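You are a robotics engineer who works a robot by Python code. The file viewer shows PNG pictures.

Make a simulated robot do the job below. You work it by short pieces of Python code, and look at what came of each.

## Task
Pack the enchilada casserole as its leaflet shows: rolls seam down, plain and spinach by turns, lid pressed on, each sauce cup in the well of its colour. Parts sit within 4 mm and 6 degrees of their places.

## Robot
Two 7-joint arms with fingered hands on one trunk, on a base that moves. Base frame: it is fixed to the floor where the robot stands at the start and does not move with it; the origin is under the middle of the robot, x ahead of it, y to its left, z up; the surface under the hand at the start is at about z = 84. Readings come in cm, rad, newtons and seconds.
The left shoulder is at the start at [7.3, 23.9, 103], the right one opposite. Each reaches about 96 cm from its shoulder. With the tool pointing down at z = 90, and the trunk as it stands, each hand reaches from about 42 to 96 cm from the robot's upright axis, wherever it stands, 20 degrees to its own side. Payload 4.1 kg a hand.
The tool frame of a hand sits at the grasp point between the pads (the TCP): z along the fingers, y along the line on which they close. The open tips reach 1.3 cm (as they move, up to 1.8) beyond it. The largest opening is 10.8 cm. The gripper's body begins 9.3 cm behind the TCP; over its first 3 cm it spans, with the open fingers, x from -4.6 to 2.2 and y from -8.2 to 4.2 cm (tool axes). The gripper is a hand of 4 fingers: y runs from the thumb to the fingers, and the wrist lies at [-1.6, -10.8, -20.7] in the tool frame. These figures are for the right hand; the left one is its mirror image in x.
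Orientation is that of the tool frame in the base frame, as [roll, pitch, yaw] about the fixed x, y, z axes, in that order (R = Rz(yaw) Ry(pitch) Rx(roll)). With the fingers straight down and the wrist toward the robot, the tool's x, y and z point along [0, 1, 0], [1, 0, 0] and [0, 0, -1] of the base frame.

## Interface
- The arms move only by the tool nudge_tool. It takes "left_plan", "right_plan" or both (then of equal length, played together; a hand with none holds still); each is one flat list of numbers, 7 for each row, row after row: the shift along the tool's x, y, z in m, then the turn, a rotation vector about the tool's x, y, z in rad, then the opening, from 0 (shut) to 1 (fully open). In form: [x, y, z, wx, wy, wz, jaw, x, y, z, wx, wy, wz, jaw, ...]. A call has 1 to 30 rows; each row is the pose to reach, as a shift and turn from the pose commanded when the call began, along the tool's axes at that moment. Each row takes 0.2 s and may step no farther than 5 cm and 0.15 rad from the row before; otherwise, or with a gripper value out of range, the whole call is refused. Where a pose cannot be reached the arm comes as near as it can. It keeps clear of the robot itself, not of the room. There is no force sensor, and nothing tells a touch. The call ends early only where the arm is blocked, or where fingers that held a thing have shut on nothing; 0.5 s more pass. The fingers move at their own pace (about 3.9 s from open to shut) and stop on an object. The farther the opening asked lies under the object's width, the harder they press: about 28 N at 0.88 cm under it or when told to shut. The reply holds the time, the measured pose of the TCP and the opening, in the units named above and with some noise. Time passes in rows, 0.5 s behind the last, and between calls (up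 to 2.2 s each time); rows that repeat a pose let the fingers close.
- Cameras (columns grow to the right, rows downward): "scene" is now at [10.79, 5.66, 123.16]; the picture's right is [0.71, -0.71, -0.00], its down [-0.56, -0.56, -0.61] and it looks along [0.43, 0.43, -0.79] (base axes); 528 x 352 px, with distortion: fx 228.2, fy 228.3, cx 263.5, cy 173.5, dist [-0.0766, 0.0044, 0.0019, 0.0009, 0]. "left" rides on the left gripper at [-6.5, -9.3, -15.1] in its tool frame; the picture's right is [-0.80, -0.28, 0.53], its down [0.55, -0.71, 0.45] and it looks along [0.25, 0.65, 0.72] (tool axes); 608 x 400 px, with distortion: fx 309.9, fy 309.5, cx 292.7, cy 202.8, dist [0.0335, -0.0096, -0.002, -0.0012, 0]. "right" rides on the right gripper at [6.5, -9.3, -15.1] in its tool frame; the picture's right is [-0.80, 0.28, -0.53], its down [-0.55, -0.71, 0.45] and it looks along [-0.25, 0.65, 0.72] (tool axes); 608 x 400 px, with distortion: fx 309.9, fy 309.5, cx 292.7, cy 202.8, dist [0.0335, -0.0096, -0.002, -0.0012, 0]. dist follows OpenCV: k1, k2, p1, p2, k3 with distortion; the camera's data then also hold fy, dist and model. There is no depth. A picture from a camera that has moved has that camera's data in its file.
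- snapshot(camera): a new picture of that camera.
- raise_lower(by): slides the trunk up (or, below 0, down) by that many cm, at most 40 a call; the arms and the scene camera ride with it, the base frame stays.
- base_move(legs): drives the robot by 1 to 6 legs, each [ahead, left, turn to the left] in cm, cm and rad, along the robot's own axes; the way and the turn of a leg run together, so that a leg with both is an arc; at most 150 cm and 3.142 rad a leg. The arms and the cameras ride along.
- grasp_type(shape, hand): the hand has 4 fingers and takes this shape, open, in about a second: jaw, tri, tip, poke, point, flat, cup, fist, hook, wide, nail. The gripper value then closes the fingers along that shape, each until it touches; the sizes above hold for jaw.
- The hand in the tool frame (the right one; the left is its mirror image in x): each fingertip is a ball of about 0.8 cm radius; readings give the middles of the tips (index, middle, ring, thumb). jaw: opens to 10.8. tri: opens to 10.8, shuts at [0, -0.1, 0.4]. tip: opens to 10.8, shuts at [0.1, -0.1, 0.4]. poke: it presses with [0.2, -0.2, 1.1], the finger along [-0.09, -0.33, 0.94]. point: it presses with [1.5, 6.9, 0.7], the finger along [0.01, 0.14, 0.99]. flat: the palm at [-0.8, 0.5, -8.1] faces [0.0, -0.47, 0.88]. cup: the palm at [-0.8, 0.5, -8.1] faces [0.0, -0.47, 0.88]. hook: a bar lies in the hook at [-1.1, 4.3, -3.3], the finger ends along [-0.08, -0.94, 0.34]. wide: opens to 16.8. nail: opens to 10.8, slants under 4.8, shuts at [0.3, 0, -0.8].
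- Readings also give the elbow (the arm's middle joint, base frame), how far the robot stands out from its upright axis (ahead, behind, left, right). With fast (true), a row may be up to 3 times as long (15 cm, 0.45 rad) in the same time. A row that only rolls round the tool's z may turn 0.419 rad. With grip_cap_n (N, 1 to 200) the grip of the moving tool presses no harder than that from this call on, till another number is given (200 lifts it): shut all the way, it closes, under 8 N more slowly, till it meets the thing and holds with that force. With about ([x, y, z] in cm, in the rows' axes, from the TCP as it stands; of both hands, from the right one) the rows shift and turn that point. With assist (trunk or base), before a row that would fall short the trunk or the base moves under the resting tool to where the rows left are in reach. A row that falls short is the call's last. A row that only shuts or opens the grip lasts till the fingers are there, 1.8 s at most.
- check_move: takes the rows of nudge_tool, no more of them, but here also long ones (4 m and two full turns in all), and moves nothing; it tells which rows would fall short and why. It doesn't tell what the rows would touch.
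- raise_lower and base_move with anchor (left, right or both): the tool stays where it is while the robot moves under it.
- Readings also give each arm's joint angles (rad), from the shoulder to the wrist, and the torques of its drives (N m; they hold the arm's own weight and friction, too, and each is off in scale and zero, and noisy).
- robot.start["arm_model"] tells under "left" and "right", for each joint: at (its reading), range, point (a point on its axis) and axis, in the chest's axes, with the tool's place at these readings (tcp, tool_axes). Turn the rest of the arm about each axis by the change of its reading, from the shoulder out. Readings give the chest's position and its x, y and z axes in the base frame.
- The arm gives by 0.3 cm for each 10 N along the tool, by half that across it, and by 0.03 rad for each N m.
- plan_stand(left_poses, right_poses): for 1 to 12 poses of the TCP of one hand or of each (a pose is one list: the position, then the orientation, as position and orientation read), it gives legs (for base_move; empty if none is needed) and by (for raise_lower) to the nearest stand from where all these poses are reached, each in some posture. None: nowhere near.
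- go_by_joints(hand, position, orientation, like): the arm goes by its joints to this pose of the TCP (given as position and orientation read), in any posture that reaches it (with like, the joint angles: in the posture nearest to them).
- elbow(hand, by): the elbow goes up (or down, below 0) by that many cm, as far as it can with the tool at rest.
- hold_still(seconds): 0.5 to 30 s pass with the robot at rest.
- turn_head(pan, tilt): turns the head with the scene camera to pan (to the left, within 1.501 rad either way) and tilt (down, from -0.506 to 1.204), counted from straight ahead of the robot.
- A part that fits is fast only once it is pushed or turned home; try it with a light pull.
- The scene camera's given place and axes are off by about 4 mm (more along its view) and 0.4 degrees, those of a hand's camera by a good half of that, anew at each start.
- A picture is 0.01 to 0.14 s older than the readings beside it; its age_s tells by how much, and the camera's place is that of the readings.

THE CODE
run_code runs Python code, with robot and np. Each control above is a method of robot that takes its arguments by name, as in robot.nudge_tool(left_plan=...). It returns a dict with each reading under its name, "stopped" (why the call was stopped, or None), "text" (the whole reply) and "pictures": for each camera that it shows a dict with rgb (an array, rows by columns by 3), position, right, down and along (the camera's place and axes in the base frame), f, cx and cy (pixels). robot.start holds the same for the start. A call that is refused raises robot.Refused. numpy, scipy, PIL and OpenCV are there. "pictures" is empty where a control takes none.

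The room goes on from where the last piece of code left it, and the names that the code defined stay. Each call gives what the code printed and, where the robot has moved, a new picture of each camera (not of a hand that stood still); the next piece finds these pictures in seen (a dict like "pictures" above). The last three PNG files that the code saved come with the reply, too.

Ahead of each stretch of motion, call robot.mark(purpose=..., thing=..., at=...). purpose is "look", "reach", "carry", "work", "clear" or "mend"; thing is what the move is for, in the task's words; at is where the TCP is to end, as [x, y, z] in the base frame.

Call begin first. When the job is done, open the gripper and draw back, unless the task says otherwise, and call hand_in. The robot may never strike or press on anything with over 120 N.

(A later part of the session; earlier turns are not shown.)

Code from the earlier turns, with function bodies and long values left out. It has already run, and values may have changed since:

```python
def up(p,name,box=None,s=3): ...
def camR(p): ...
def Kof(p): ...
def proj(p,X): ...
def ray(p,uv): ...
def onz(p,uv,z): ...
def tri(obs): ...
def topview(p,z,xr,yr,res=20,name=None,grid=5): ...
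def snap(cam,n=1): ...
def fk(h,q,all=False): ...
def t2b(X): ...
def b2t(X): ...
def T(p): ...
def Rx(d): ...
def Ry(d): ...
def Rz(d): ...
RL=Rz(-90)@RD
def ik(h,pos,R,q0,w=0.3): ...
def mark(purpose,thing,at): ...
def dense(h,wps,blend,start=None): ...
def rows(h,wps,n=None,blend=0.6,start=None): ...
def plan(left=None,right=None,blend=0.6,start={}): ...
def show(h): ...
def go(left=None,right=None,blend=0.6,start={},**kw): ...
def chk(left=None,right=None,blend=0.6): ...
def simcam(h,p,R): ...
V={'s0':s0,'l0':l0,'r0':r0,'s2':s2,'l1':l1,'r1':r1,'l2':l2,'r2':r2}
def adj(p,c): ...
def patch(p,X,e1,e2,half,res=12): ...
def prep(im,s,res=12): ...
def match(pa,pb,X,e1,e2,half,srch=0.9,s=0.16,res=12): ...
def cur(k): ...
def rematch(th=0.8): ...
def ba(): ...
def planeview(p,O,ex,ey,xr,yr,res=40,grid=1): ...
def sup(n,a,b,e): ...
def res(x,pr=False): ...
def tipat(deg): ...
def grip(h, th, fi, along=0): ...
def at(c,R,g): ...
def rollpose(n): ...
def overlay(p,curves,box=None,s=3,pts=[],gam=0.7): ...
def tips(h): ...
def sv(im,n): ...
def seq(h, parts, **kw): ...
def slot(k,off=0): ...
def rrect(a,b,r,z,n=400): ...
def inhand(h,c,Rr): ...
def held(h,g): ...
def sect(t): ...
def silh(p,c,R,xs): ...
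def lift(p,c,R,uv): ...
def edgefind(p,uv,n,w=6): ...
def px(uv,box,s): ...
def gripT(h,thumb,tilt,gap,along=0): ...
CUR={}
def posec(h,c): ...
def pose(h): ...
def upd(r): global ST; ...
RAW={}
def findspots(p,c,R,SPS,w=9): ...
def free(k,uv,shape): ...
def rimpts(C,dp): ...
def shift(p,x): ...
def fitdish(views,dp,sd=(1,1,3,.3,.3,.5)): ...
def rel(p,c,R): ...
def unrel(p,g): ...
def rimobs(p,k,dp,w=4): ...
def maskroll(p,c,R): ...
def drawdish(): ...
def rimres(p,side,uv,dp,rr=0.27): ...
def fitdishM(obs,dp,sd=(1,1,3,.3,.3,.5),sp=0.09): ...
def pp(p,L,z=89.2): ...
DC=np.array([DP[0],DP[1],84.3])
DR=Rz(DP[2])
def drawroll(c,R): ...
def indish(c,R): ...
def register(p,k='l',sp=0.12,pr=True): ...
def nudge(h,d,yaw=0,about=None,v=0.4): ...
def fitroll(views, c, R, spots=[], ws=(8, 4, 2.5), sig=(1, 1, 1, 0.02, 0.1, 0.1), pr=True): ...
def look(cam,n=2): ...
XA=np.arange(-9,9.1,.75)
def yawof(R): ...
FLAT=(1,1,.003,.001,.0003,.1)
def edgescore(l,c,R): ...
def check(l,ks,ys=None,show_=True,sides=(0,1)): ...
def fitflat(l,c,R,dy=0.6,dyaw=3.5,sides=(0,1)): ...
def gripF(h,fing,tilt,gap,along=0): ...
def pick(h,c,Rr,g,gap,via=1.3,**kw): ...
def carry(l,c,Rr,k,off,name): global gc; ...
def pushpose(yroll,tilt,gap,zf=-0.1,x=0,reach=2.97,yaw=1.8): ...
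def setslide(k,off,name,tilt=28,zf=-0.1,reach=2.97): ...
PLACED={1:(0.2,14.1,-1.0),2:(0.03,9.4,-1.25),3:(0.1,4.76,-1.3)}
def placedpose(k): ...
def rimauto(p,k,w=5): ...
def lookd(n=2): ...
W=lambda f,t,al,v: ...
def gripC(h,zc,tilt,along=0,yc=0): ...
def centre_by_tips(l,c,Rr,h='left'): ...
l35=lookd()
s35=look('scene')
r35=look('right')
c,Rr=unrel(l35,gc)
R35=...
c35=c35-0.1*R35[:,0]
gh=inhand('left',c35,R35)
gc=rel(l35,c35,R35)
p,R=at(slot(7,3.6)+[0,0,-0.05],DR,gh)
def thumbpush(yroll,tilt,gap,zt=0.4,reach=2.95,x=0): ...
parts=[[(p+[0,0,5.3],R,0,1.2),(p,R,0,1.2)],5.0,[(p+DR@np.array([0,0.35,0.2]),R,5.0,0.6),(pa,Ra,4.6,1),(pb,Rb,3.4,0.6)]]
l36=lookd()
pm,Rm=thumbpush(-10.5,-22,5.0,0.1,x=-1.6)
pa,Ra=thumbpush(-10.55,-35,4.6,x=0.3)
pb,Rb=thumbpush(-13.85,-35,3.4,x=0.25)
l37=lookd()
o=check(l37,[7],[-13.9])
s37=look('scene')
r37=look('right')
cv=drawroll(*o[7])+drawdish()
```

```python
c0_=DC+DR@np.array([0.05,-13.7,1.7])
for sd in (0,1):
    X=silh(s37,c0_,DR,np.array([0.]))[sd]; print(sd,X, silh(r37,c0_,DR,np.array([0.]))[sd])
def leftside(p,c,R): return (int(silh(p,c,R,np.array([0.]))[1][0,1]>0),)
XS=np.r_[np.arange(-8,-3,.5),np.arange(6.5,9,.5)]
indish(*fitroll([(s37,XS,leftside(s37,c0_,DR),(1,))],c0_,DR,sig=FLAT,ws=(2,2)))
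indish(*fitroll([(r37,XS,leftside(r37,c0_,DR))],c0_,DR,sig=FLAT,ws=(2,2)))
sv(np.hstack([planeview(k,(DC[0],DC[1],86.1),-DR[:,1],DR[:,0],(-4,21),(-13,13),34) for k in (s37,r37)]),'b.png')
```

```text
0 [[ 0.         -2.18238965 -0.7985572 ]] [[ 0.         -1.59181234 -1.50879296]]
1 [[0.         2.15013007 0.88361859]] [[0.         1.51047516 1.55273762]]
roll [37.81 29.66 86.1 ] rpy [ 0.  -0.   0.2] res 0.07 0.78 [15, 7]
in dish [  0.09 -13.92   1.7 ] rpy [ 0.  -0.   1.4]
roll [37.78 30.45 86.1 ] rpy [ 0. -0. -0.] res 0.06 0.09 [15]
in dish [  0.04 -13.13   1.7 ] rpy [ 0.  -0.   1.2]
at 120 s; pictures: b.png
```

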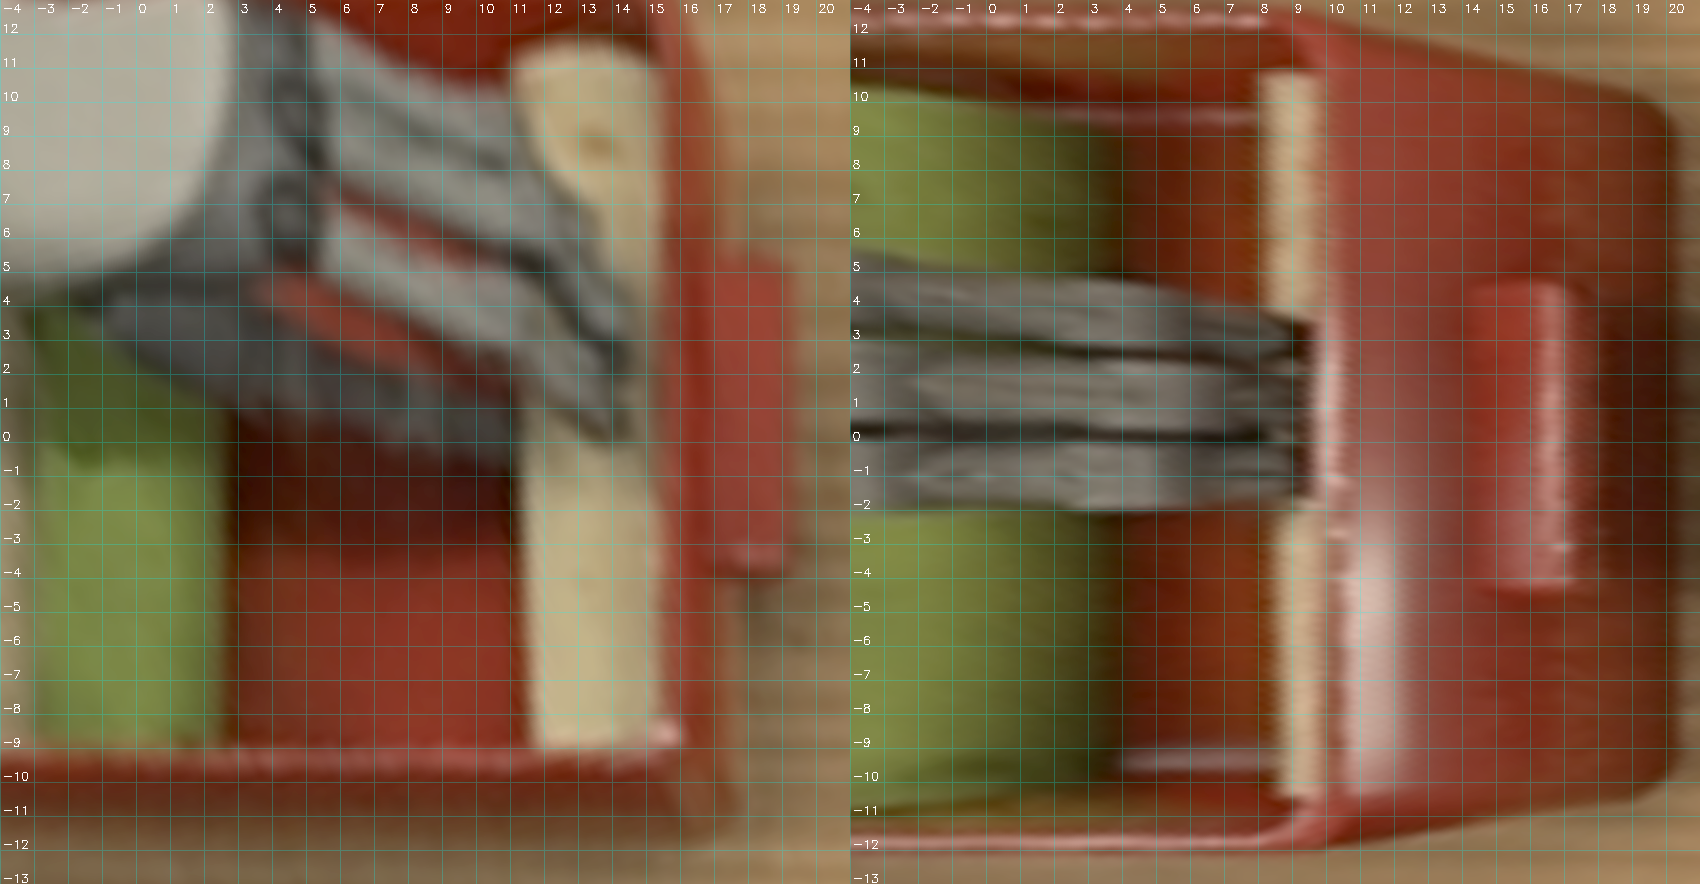

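```python
seq('left',[[nudge('left',(0,-0.28,0),0)]],blend=0.3)
look('left'); p0,R0_=pose('left')
cP4,RP4=rollpose('P4'); cP4[2]=85.9
p,R=at(cP4,RP4,gripT('left',(3.3,4.5),0,5.0))
mark('reach','last plain roll',p-[0,0,4])
seq('left',[[(p0+[0,0.7,1.2],R0_,3.8,1.2),(p0+[1.5,0,10],Rx(22)@RL,5.0,3)]])
l38=lookd(); V['l38']=RAW['left']; o=check(l38,[4,7]); s38=look('scene')
sv(np.vstack([planeview(k,(DC[0],DC[1],86.1),-DR[:,1],DR[:,0],(-21,21),(-13,13),30) for k in (s38,l38)]),'b.png')
```

```text
rows 2 []
left [37.48 30.69 88.26] x [ 1.    -0.018  0.001] z [-0.01  -0.579 -0.815] gap 3.26 elbow [  6.  58. 102.] q [ 0.23  0.87 -0.22  1.74  2.11 -1.32 -1.33]
rows 11 []
left [38.83 30.55 98.21] x [ 1.    -0.006 -0.004] z [-0.001  0.378 -0.926] gap 4.96 elbow [ 19.  59. 115.] q [ 0.77  1.04 -0.69  2.21  1.46 -1.58 -0.4 ]
reg [ 0.1  -0.03 -0.2 ] [-0.0003 -0.0001 -0.0001] {'far': (6, 0.23), 'near': (29, 0.29), 'right': (4, -0.03)}
roll [37.72 43.71 86.1 ] rpy [ 0.  -0.  -1.4] res 0.02 0.17 [21, 3, 7, 0]
4 in dish [-0.3   0.12  1.7 ] rpy [ 0.  -0.  -0.2]
roll [37.82 29.58 86.1 ] rpy [-0.  -0.  -0.1] res 0.17 0.78 [21, 20, 7, 0]
7 in dish [  0.1 -14.    1.7] rpy [-0.  -0.   1.1]
at 123 s; pictures: scene, left, a.png, b.png
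```

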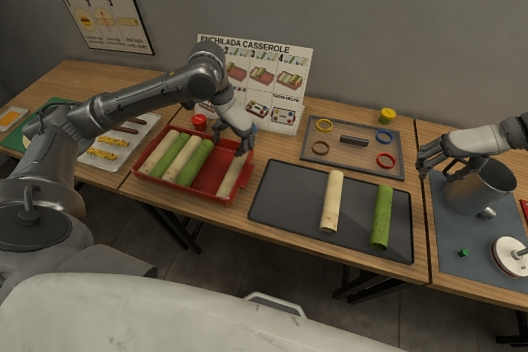

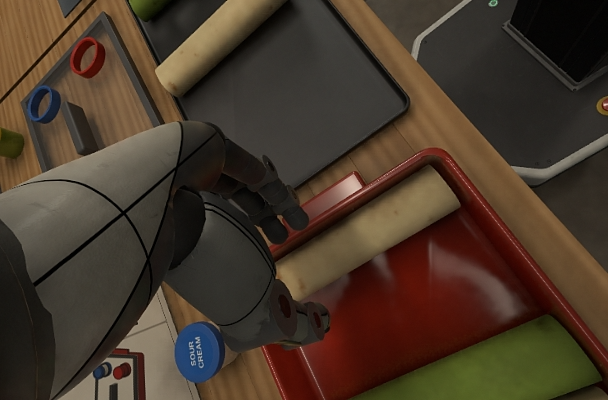

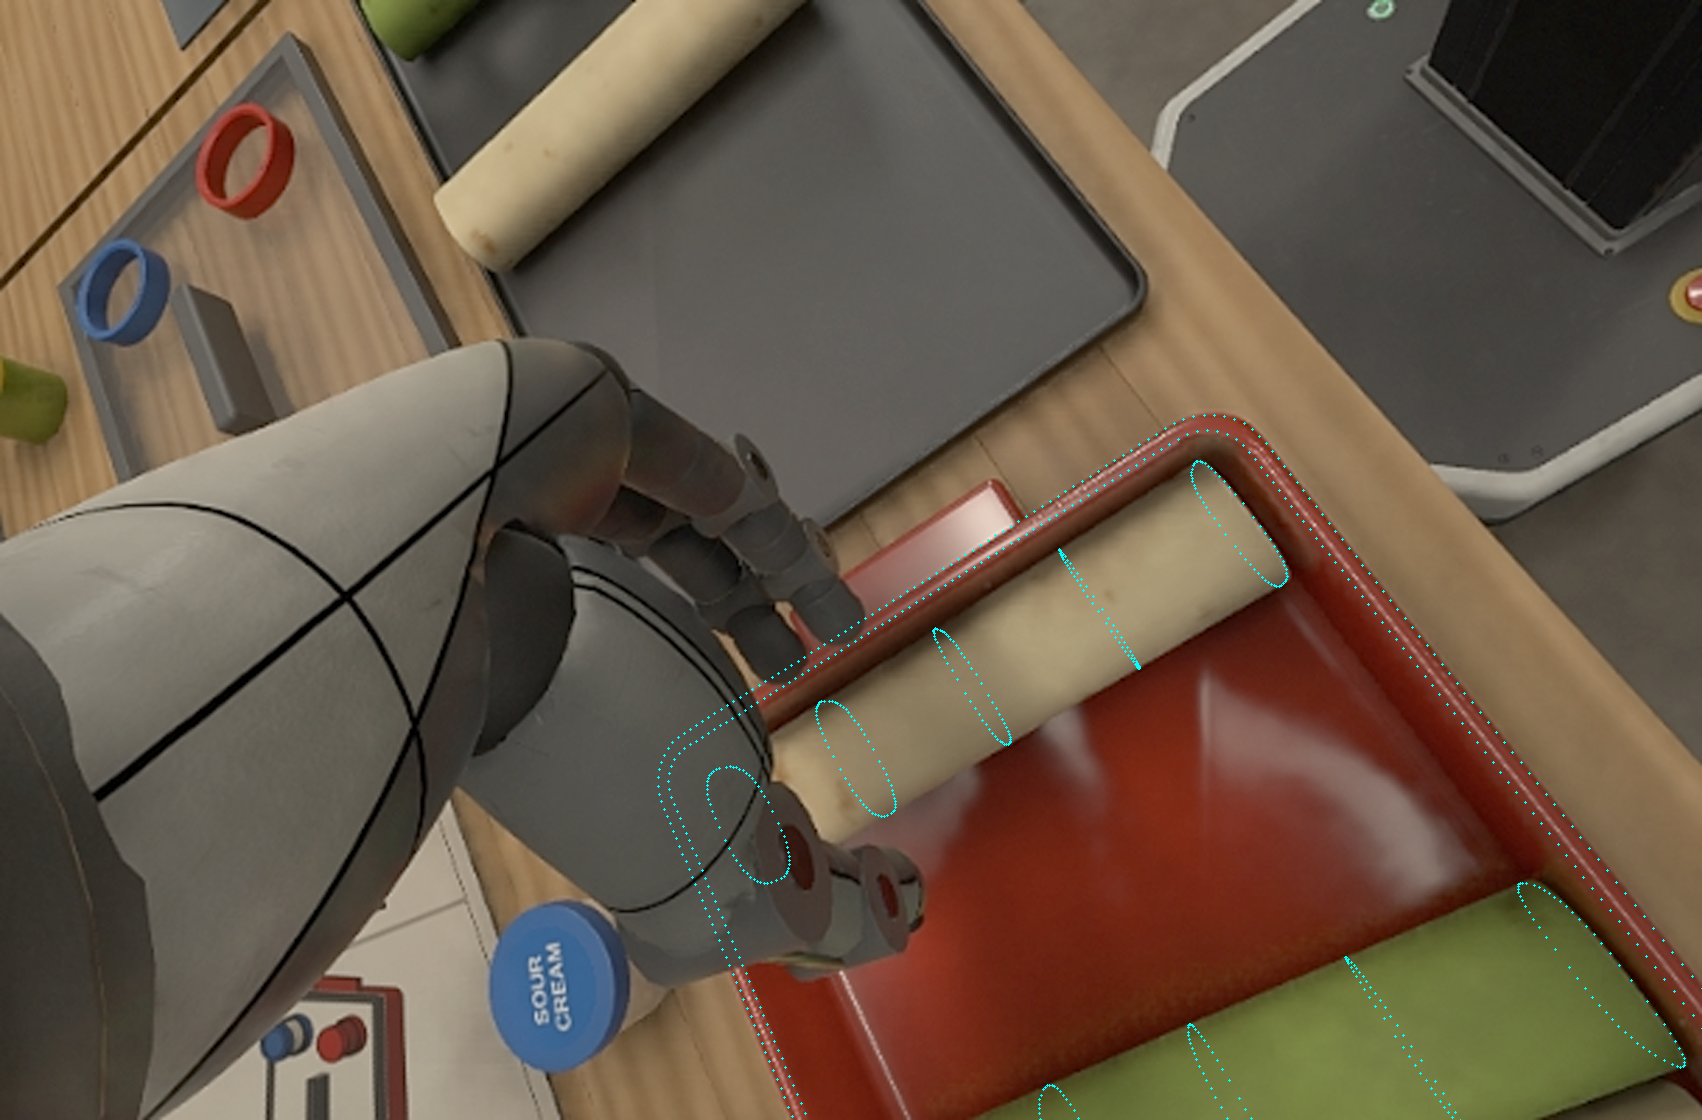

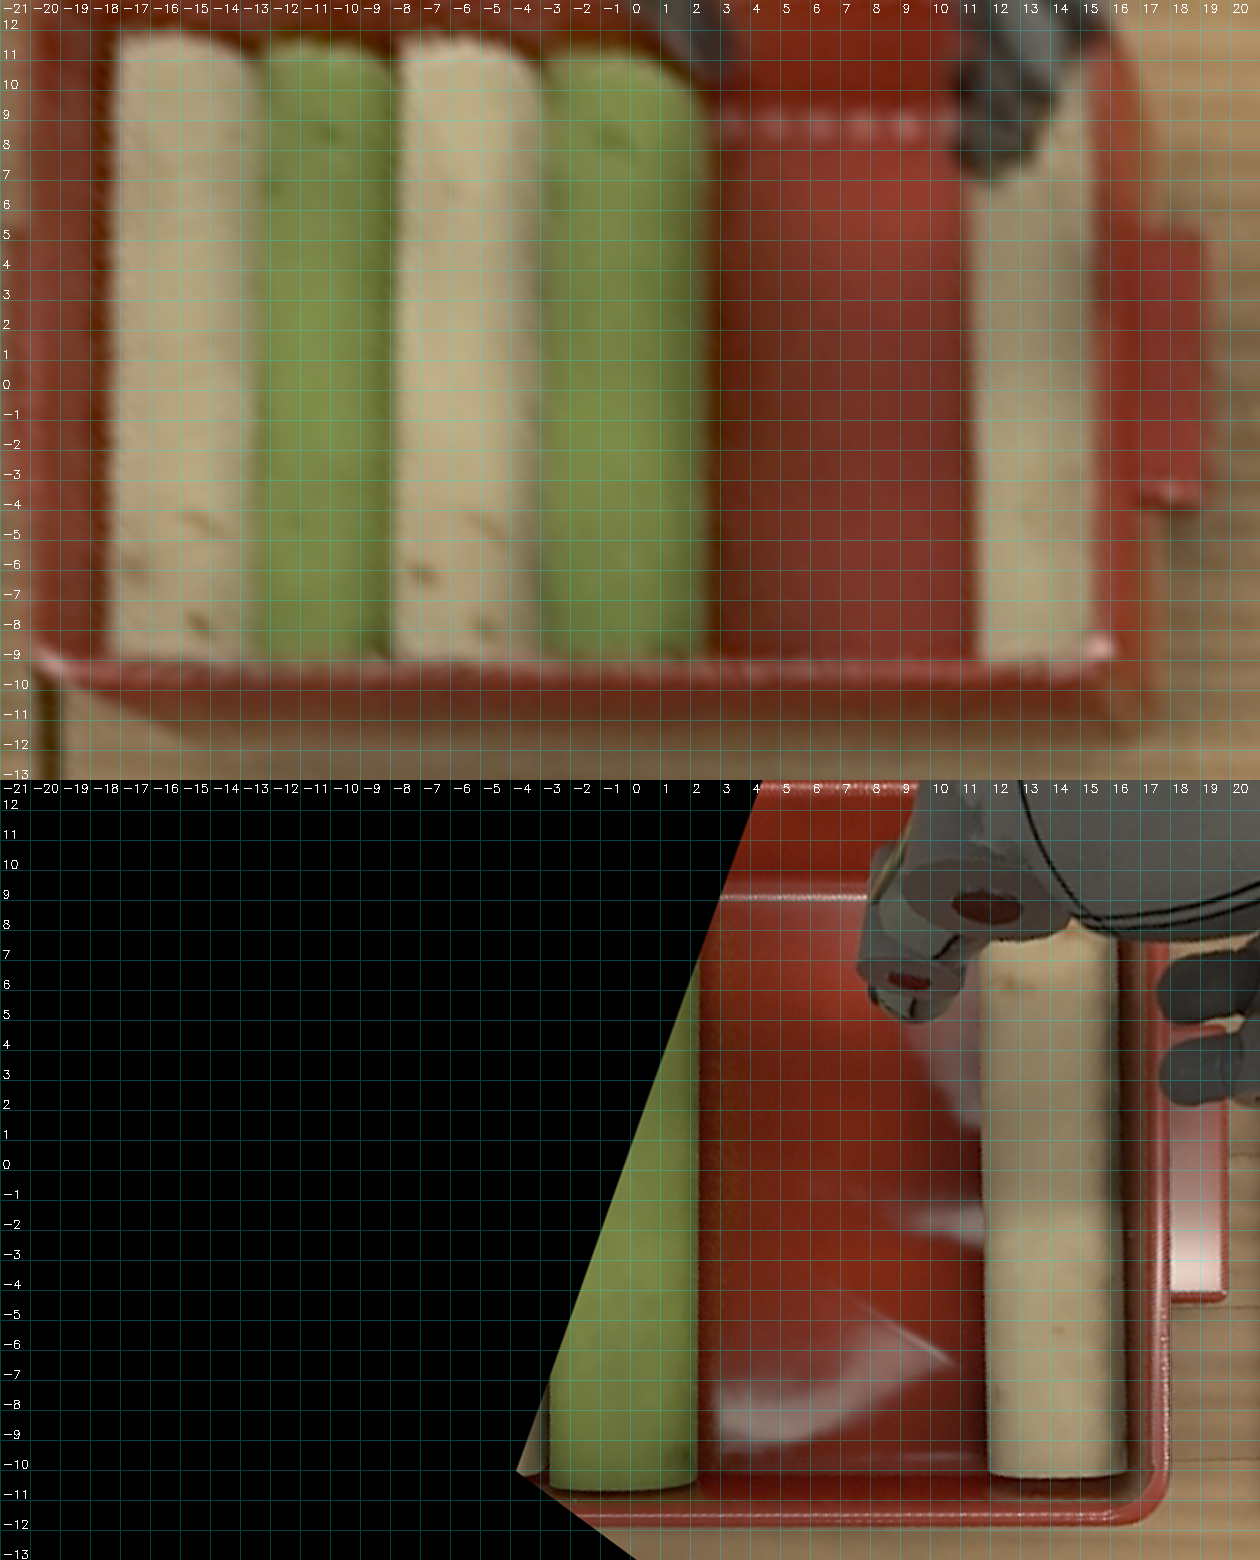

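```python
PLACED[7]=(0.1,-14.02,1.1); PLACED[4]=(-0.28,0.08,-0.2)
p,R=at(cP4,RP4,gripT('left',(3.3,4.5),0,4.9))
seq('left',[[(p+[0,7,4],R),(p,R,4.9,2.5)]])
l39=look('left'); c39,R39=fitflat(l39,cP4,RP4,dy=.4,dyaw=1.4)
if abs(c39[1]-cP4[1])<0.4 and pick('left',c39,Rz(yawof(R39)-1),gripC('left',0.5,-2),4.9,3.0,grip_cap_n=12):
    l40=look('left'); c40,R40=fitflat(l40,c39,R39); print(np.round((tips('left')-c40)@R40,2))
    sv(overlay(l40,drawroll(c40,R40),None,2.5,tips('left')),'a.png')
```

```text
rows 11 []
left [37.13 -1.85 91.02] x [1.    0.005 0.001] z [ 0.001 -0.006 -1.   ] gap 4.95 elbow [ 25.  39. 102.] q [ 0.78  0.42 -0.94  2.01  1.04 -1.29 -0.14]
roll [37.66 -1.91 85.9 ] rpy [-0.   0.   0.1] res 0.15 0.46 [15, 17, 7, 6]
rows 6 []
left [37.23 -1.96 86.65] x [ 1.    -0.016  0.005] z [ 0.004 -0.036 -0.999] gap 4.98 elbow [ 23.  39. 101.] q [ 0.72  0.41 -0.98  1.95  1.02 -1.2  -0.25]
err [-0.07 -0.07 -0.1 ]
rows 1 []
left [37.25 -1.97 86.68] x [ 1.    -0.018  0.005] z [ 0.004 -0.036 -0.999] gap 4.08 elbow [ 23.  39. 101.] q [ 0.72  0.41 -0.98  1.95  1.02 -1.2  -0.25]
[[-1.22 -2.87  0.53]
 [ 0.5  -2.89  0.55]
 [ 2.47 -2.76  0.79]
 [-0.14  2.84  0.37]]
roll [37.58 -1.94 85.9 ] rpy [-0.   0.   0.9] res 0.13 0.58 [10, 15, 7, 7]
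[[-1.12 -2.7   0.5 ]
 [ 0.6  -2.78  0.52]
 [ 2.57 -2.72  0.77]
 [ 0.15  2.97  0.36]]
at 129 s; pictures: scene, left, a.png
```

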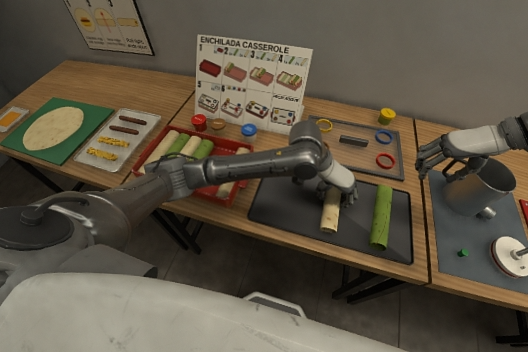

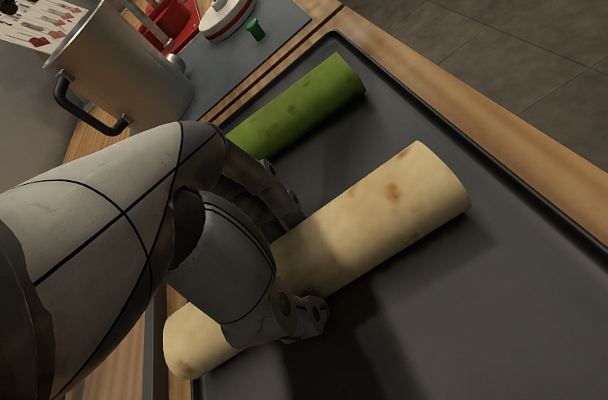

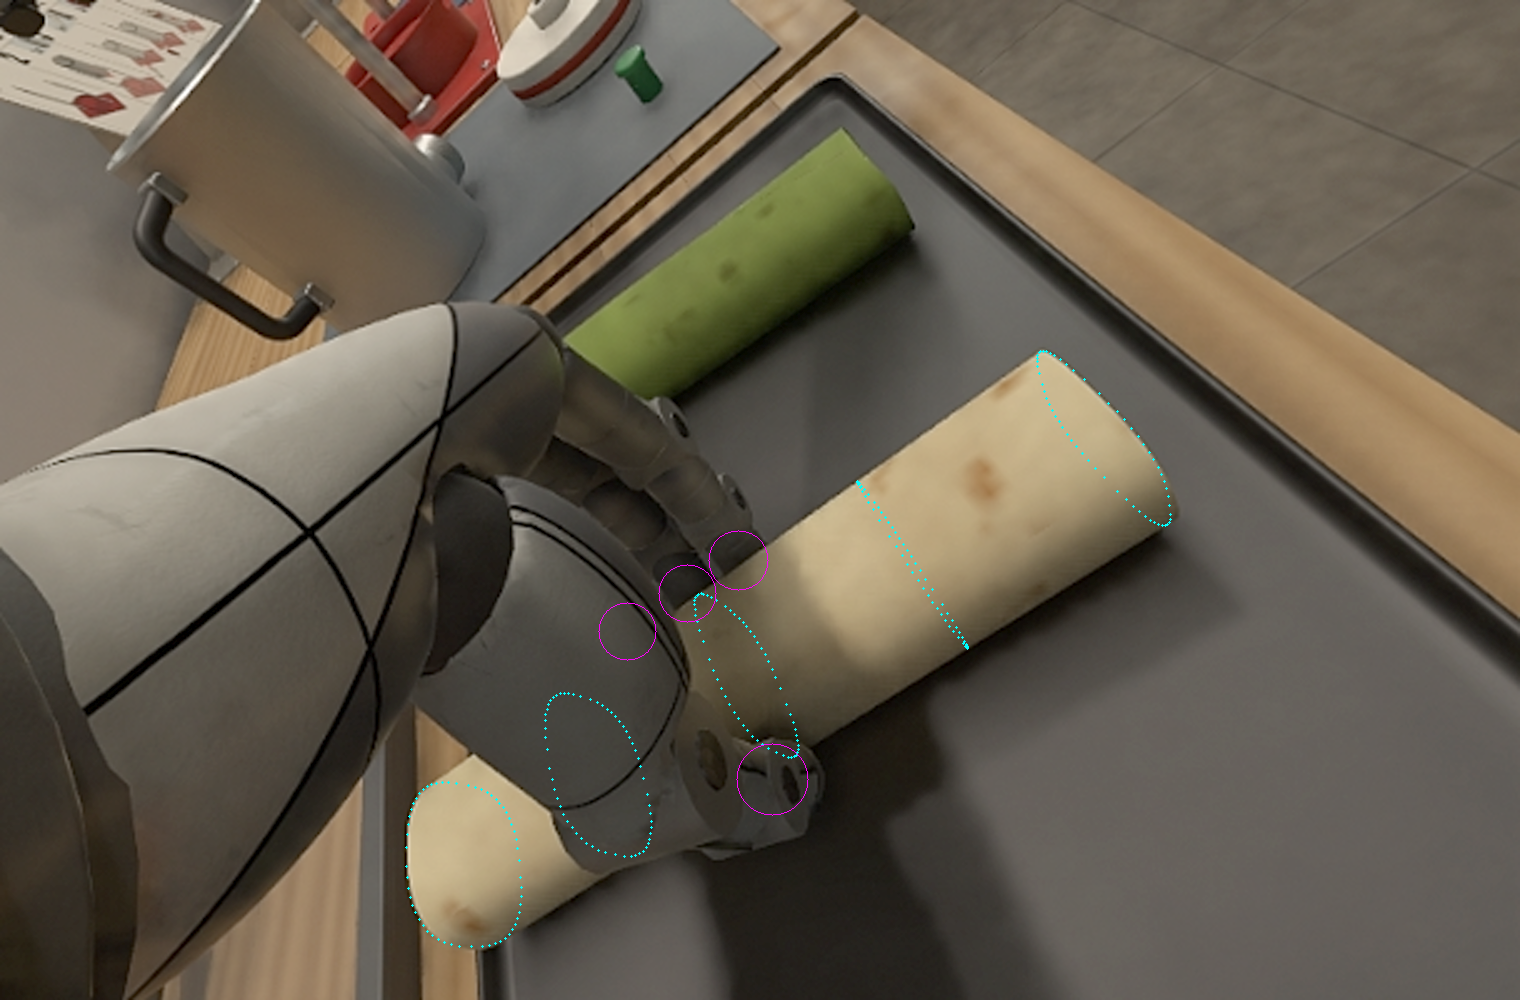

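```python
REF=4
carry(l40,c40,R40,5,-2.1,'last plain roll')
r41=look('right'); l41=lookd(); c,Rr=unrel(l41,gc)
sv(overlay(r41,drawroll(c,Rr)+drawdish(),(240,0,420,130),7),'c.png')
```

```text
rows 15 []
left [37.41 36.86 92.67] x [ 0.999 -0.053  0.006] z [ 0.004 -0.034 -0.999] gap 4.04 elbow [  8.  63. 113.] q [ 0.4   1.16 -0.41  2.04  1.78 -1.3  -0.95]
[[-0.89, 2.81, 0.41], [0.98, 2.64, 0.44], [2.88, 2.69, 0.1], [0.26, -2.92, 0.31]]
reg [ 0.09 -0.   -0.06] [-0.     -0.0002 -0.0001] {'far': (4, 0.24), 'near': (24, 0.08)}
roll [37.73 43.7  86.1 ] rpy [ 0.  -0.  -1.4] res 0.01 0.16 [21, 5, 7, 0]
ref [ 0.   -0.03 -0.  ]
in dish [-0.04 -6.71  7.49] rpy [0.1 0.2 0.3]
roll [37.82 36.89 91.88] rpy [ 0.1  0.2 -1.2] res 0.14 0.76 [10, 15, 7, 7]
in dish [-0.05 -6.69  7.48] rpy [ 0.1  0.2 -0. ]
reg [ 0.09 -0.   -0.08] [ 0.     -0.0001 -0.0001] {'far': (3, 0.0), 'near': (24, 0.09)}
roll [37.73 43.7  86.1 ] rpy [-0.  -0.  -1.3] res 0.05 0.18 [21, 5, 7, 0]
ref [ 0.   -0.04  0.  ]
at 134 s; pictures: scene, left, a.png, c.png
```

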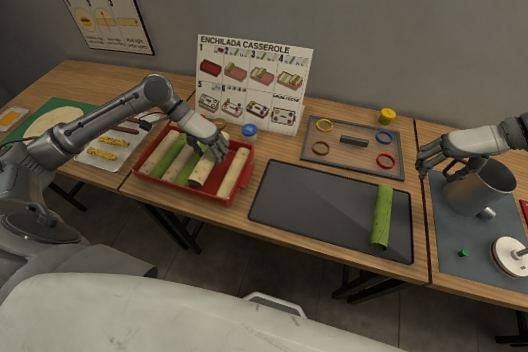

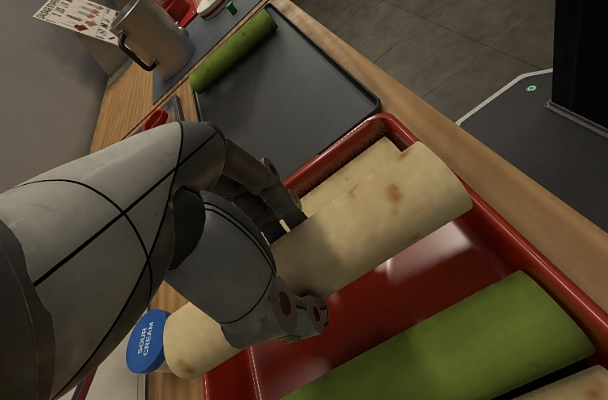

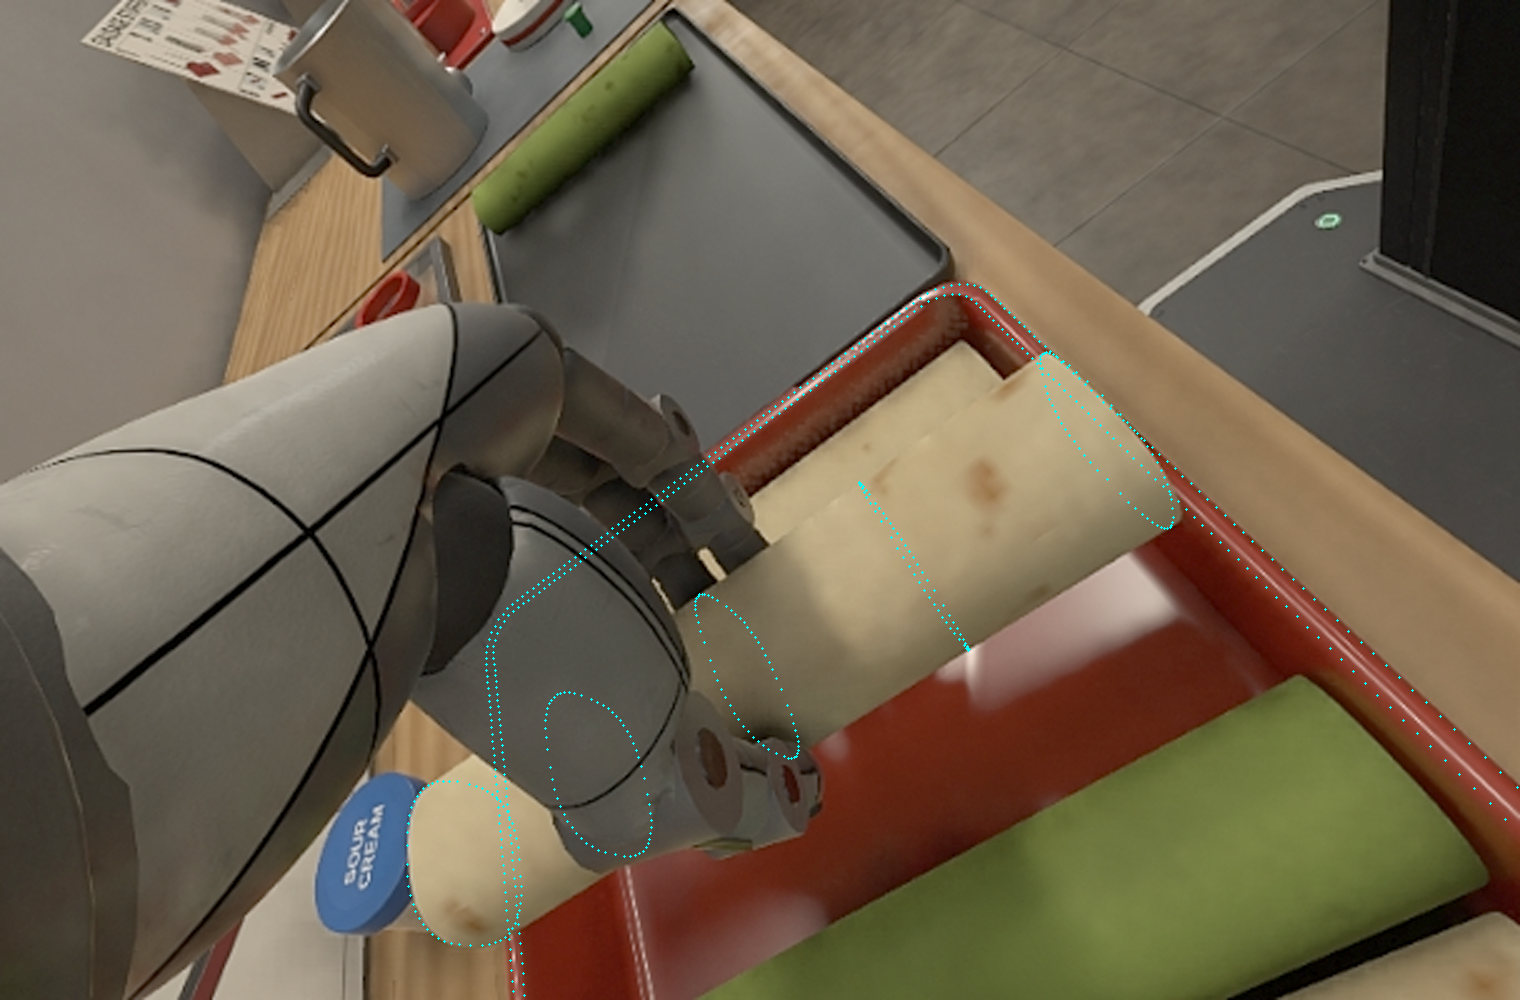

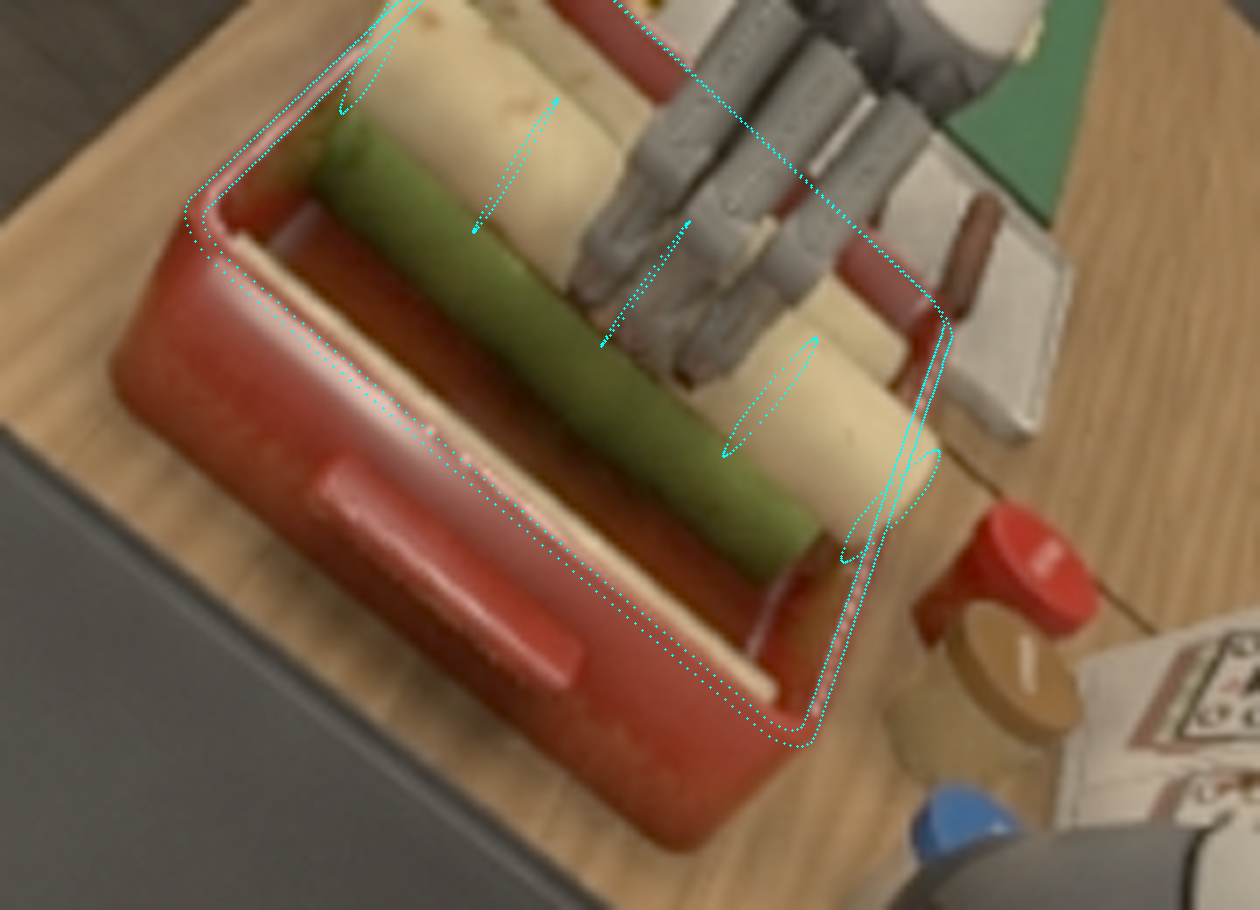

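```python
l=lookd(); c,Rr=unrel(l,gc); gh=inhand('left',c,Rr); p,R=at(slot(5,-2.1)+[0.04,0,-0.03],DR,gh)
xo=-0.05
pa,Ra=pushpose(-6.8-0.3,17,4.75,1.1,xo,2.7,2.2); pb,Rb=pushpose(-4.75,17,4.75,1.1,xo,2.7,2.2)
mark('carry','last plain roll',pb)
seq('left',[[(p+[0,0,4.8],R,0,1.2),(p,R,0,1.2)]],blend=0.5); print(p)
if pose('left')[0][2]-p[2]<0.55:
    CUR['left']=(p,R)
    seq('left',[4.75,[(pa,Ra,4.75,1),(pb,Rb,4.75,0.55)]],blend=0.4)
REF=None
l42=lookd(); o=check(l42,[4,5,7]); print(np.round((tips('left')-DC)@DR,2))
```

```text
reg [ 0.09 -0.   -0.08] [ 0.     -0.0001 -0.0001] {'far': (3, -0.02), 'near': (24, 0.08)}
roll [37.73 43.71 86.1 ] rpy [-0.  -0.  -1.3] res 0.1 0.19 [21, 5, 7, 0]
ref [ 0.   -0.04  0.  ]
rows 6 []
left [37.64 36.6  86.94] x [ 0.999 -0.049  0.004] z [ 0.002 -0.034 -0.999] gap 4.04 elbow [  8.  62. 109.] q [ 0.36  1.08 -0.48  1.96  1.7  -1.26 -1.02]
[37.7098816  36.82482093 86.93673596]
rows 9 []
left [37.36 38.79 88.7 ] x [1.    0.014 0.001] z [-0.003  0.285 -0.959] gap 4.79 elbow [ 10.  63. 112.] q [ 0.46  1.14 -0.61  2.11  1.42 -1.36 -0.7 ]
reg [ 0.01 -0.   -0.08] [ 0.      0.0002 -0.0001] {'far': (10, 0.02), 'near': (37, 0.04)}
roll [37.74 43.65 86.1 ] rpy [ 0.   0.  -1.8] res 0.1 0.61 [13, 16, 7, 2]
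4 in dish [-0.27  0.06  1.7 ] rpy [ 0.   0.  -0.5]
roll [38.03 39.01 86.1 ] rpy [-0.   0.  -1.9] res 0.22 0.78 [10, 12, 7, 7]
5 in dish [ 0.11 -4.57  1.7 ] rpy [-0.   0.  -0.7]
roll [37.84 29.26 86.1 ] rpy [ 0.  -0.  -0.6] res 0.45 0.76 [11, 10, 7, 0]
7 in dish [  0.12 -14.31   1.7 ] rpy [ 0.  -0.   0.6]
[[-1.24 -7.51  3.01]
 [ 0.63 -7.6   3.02]
 [ 2.41 -7.56  3.26]
 [-0.3  -1.52  4.88]]
at 138 s; pictures: scene, left, a.png
```

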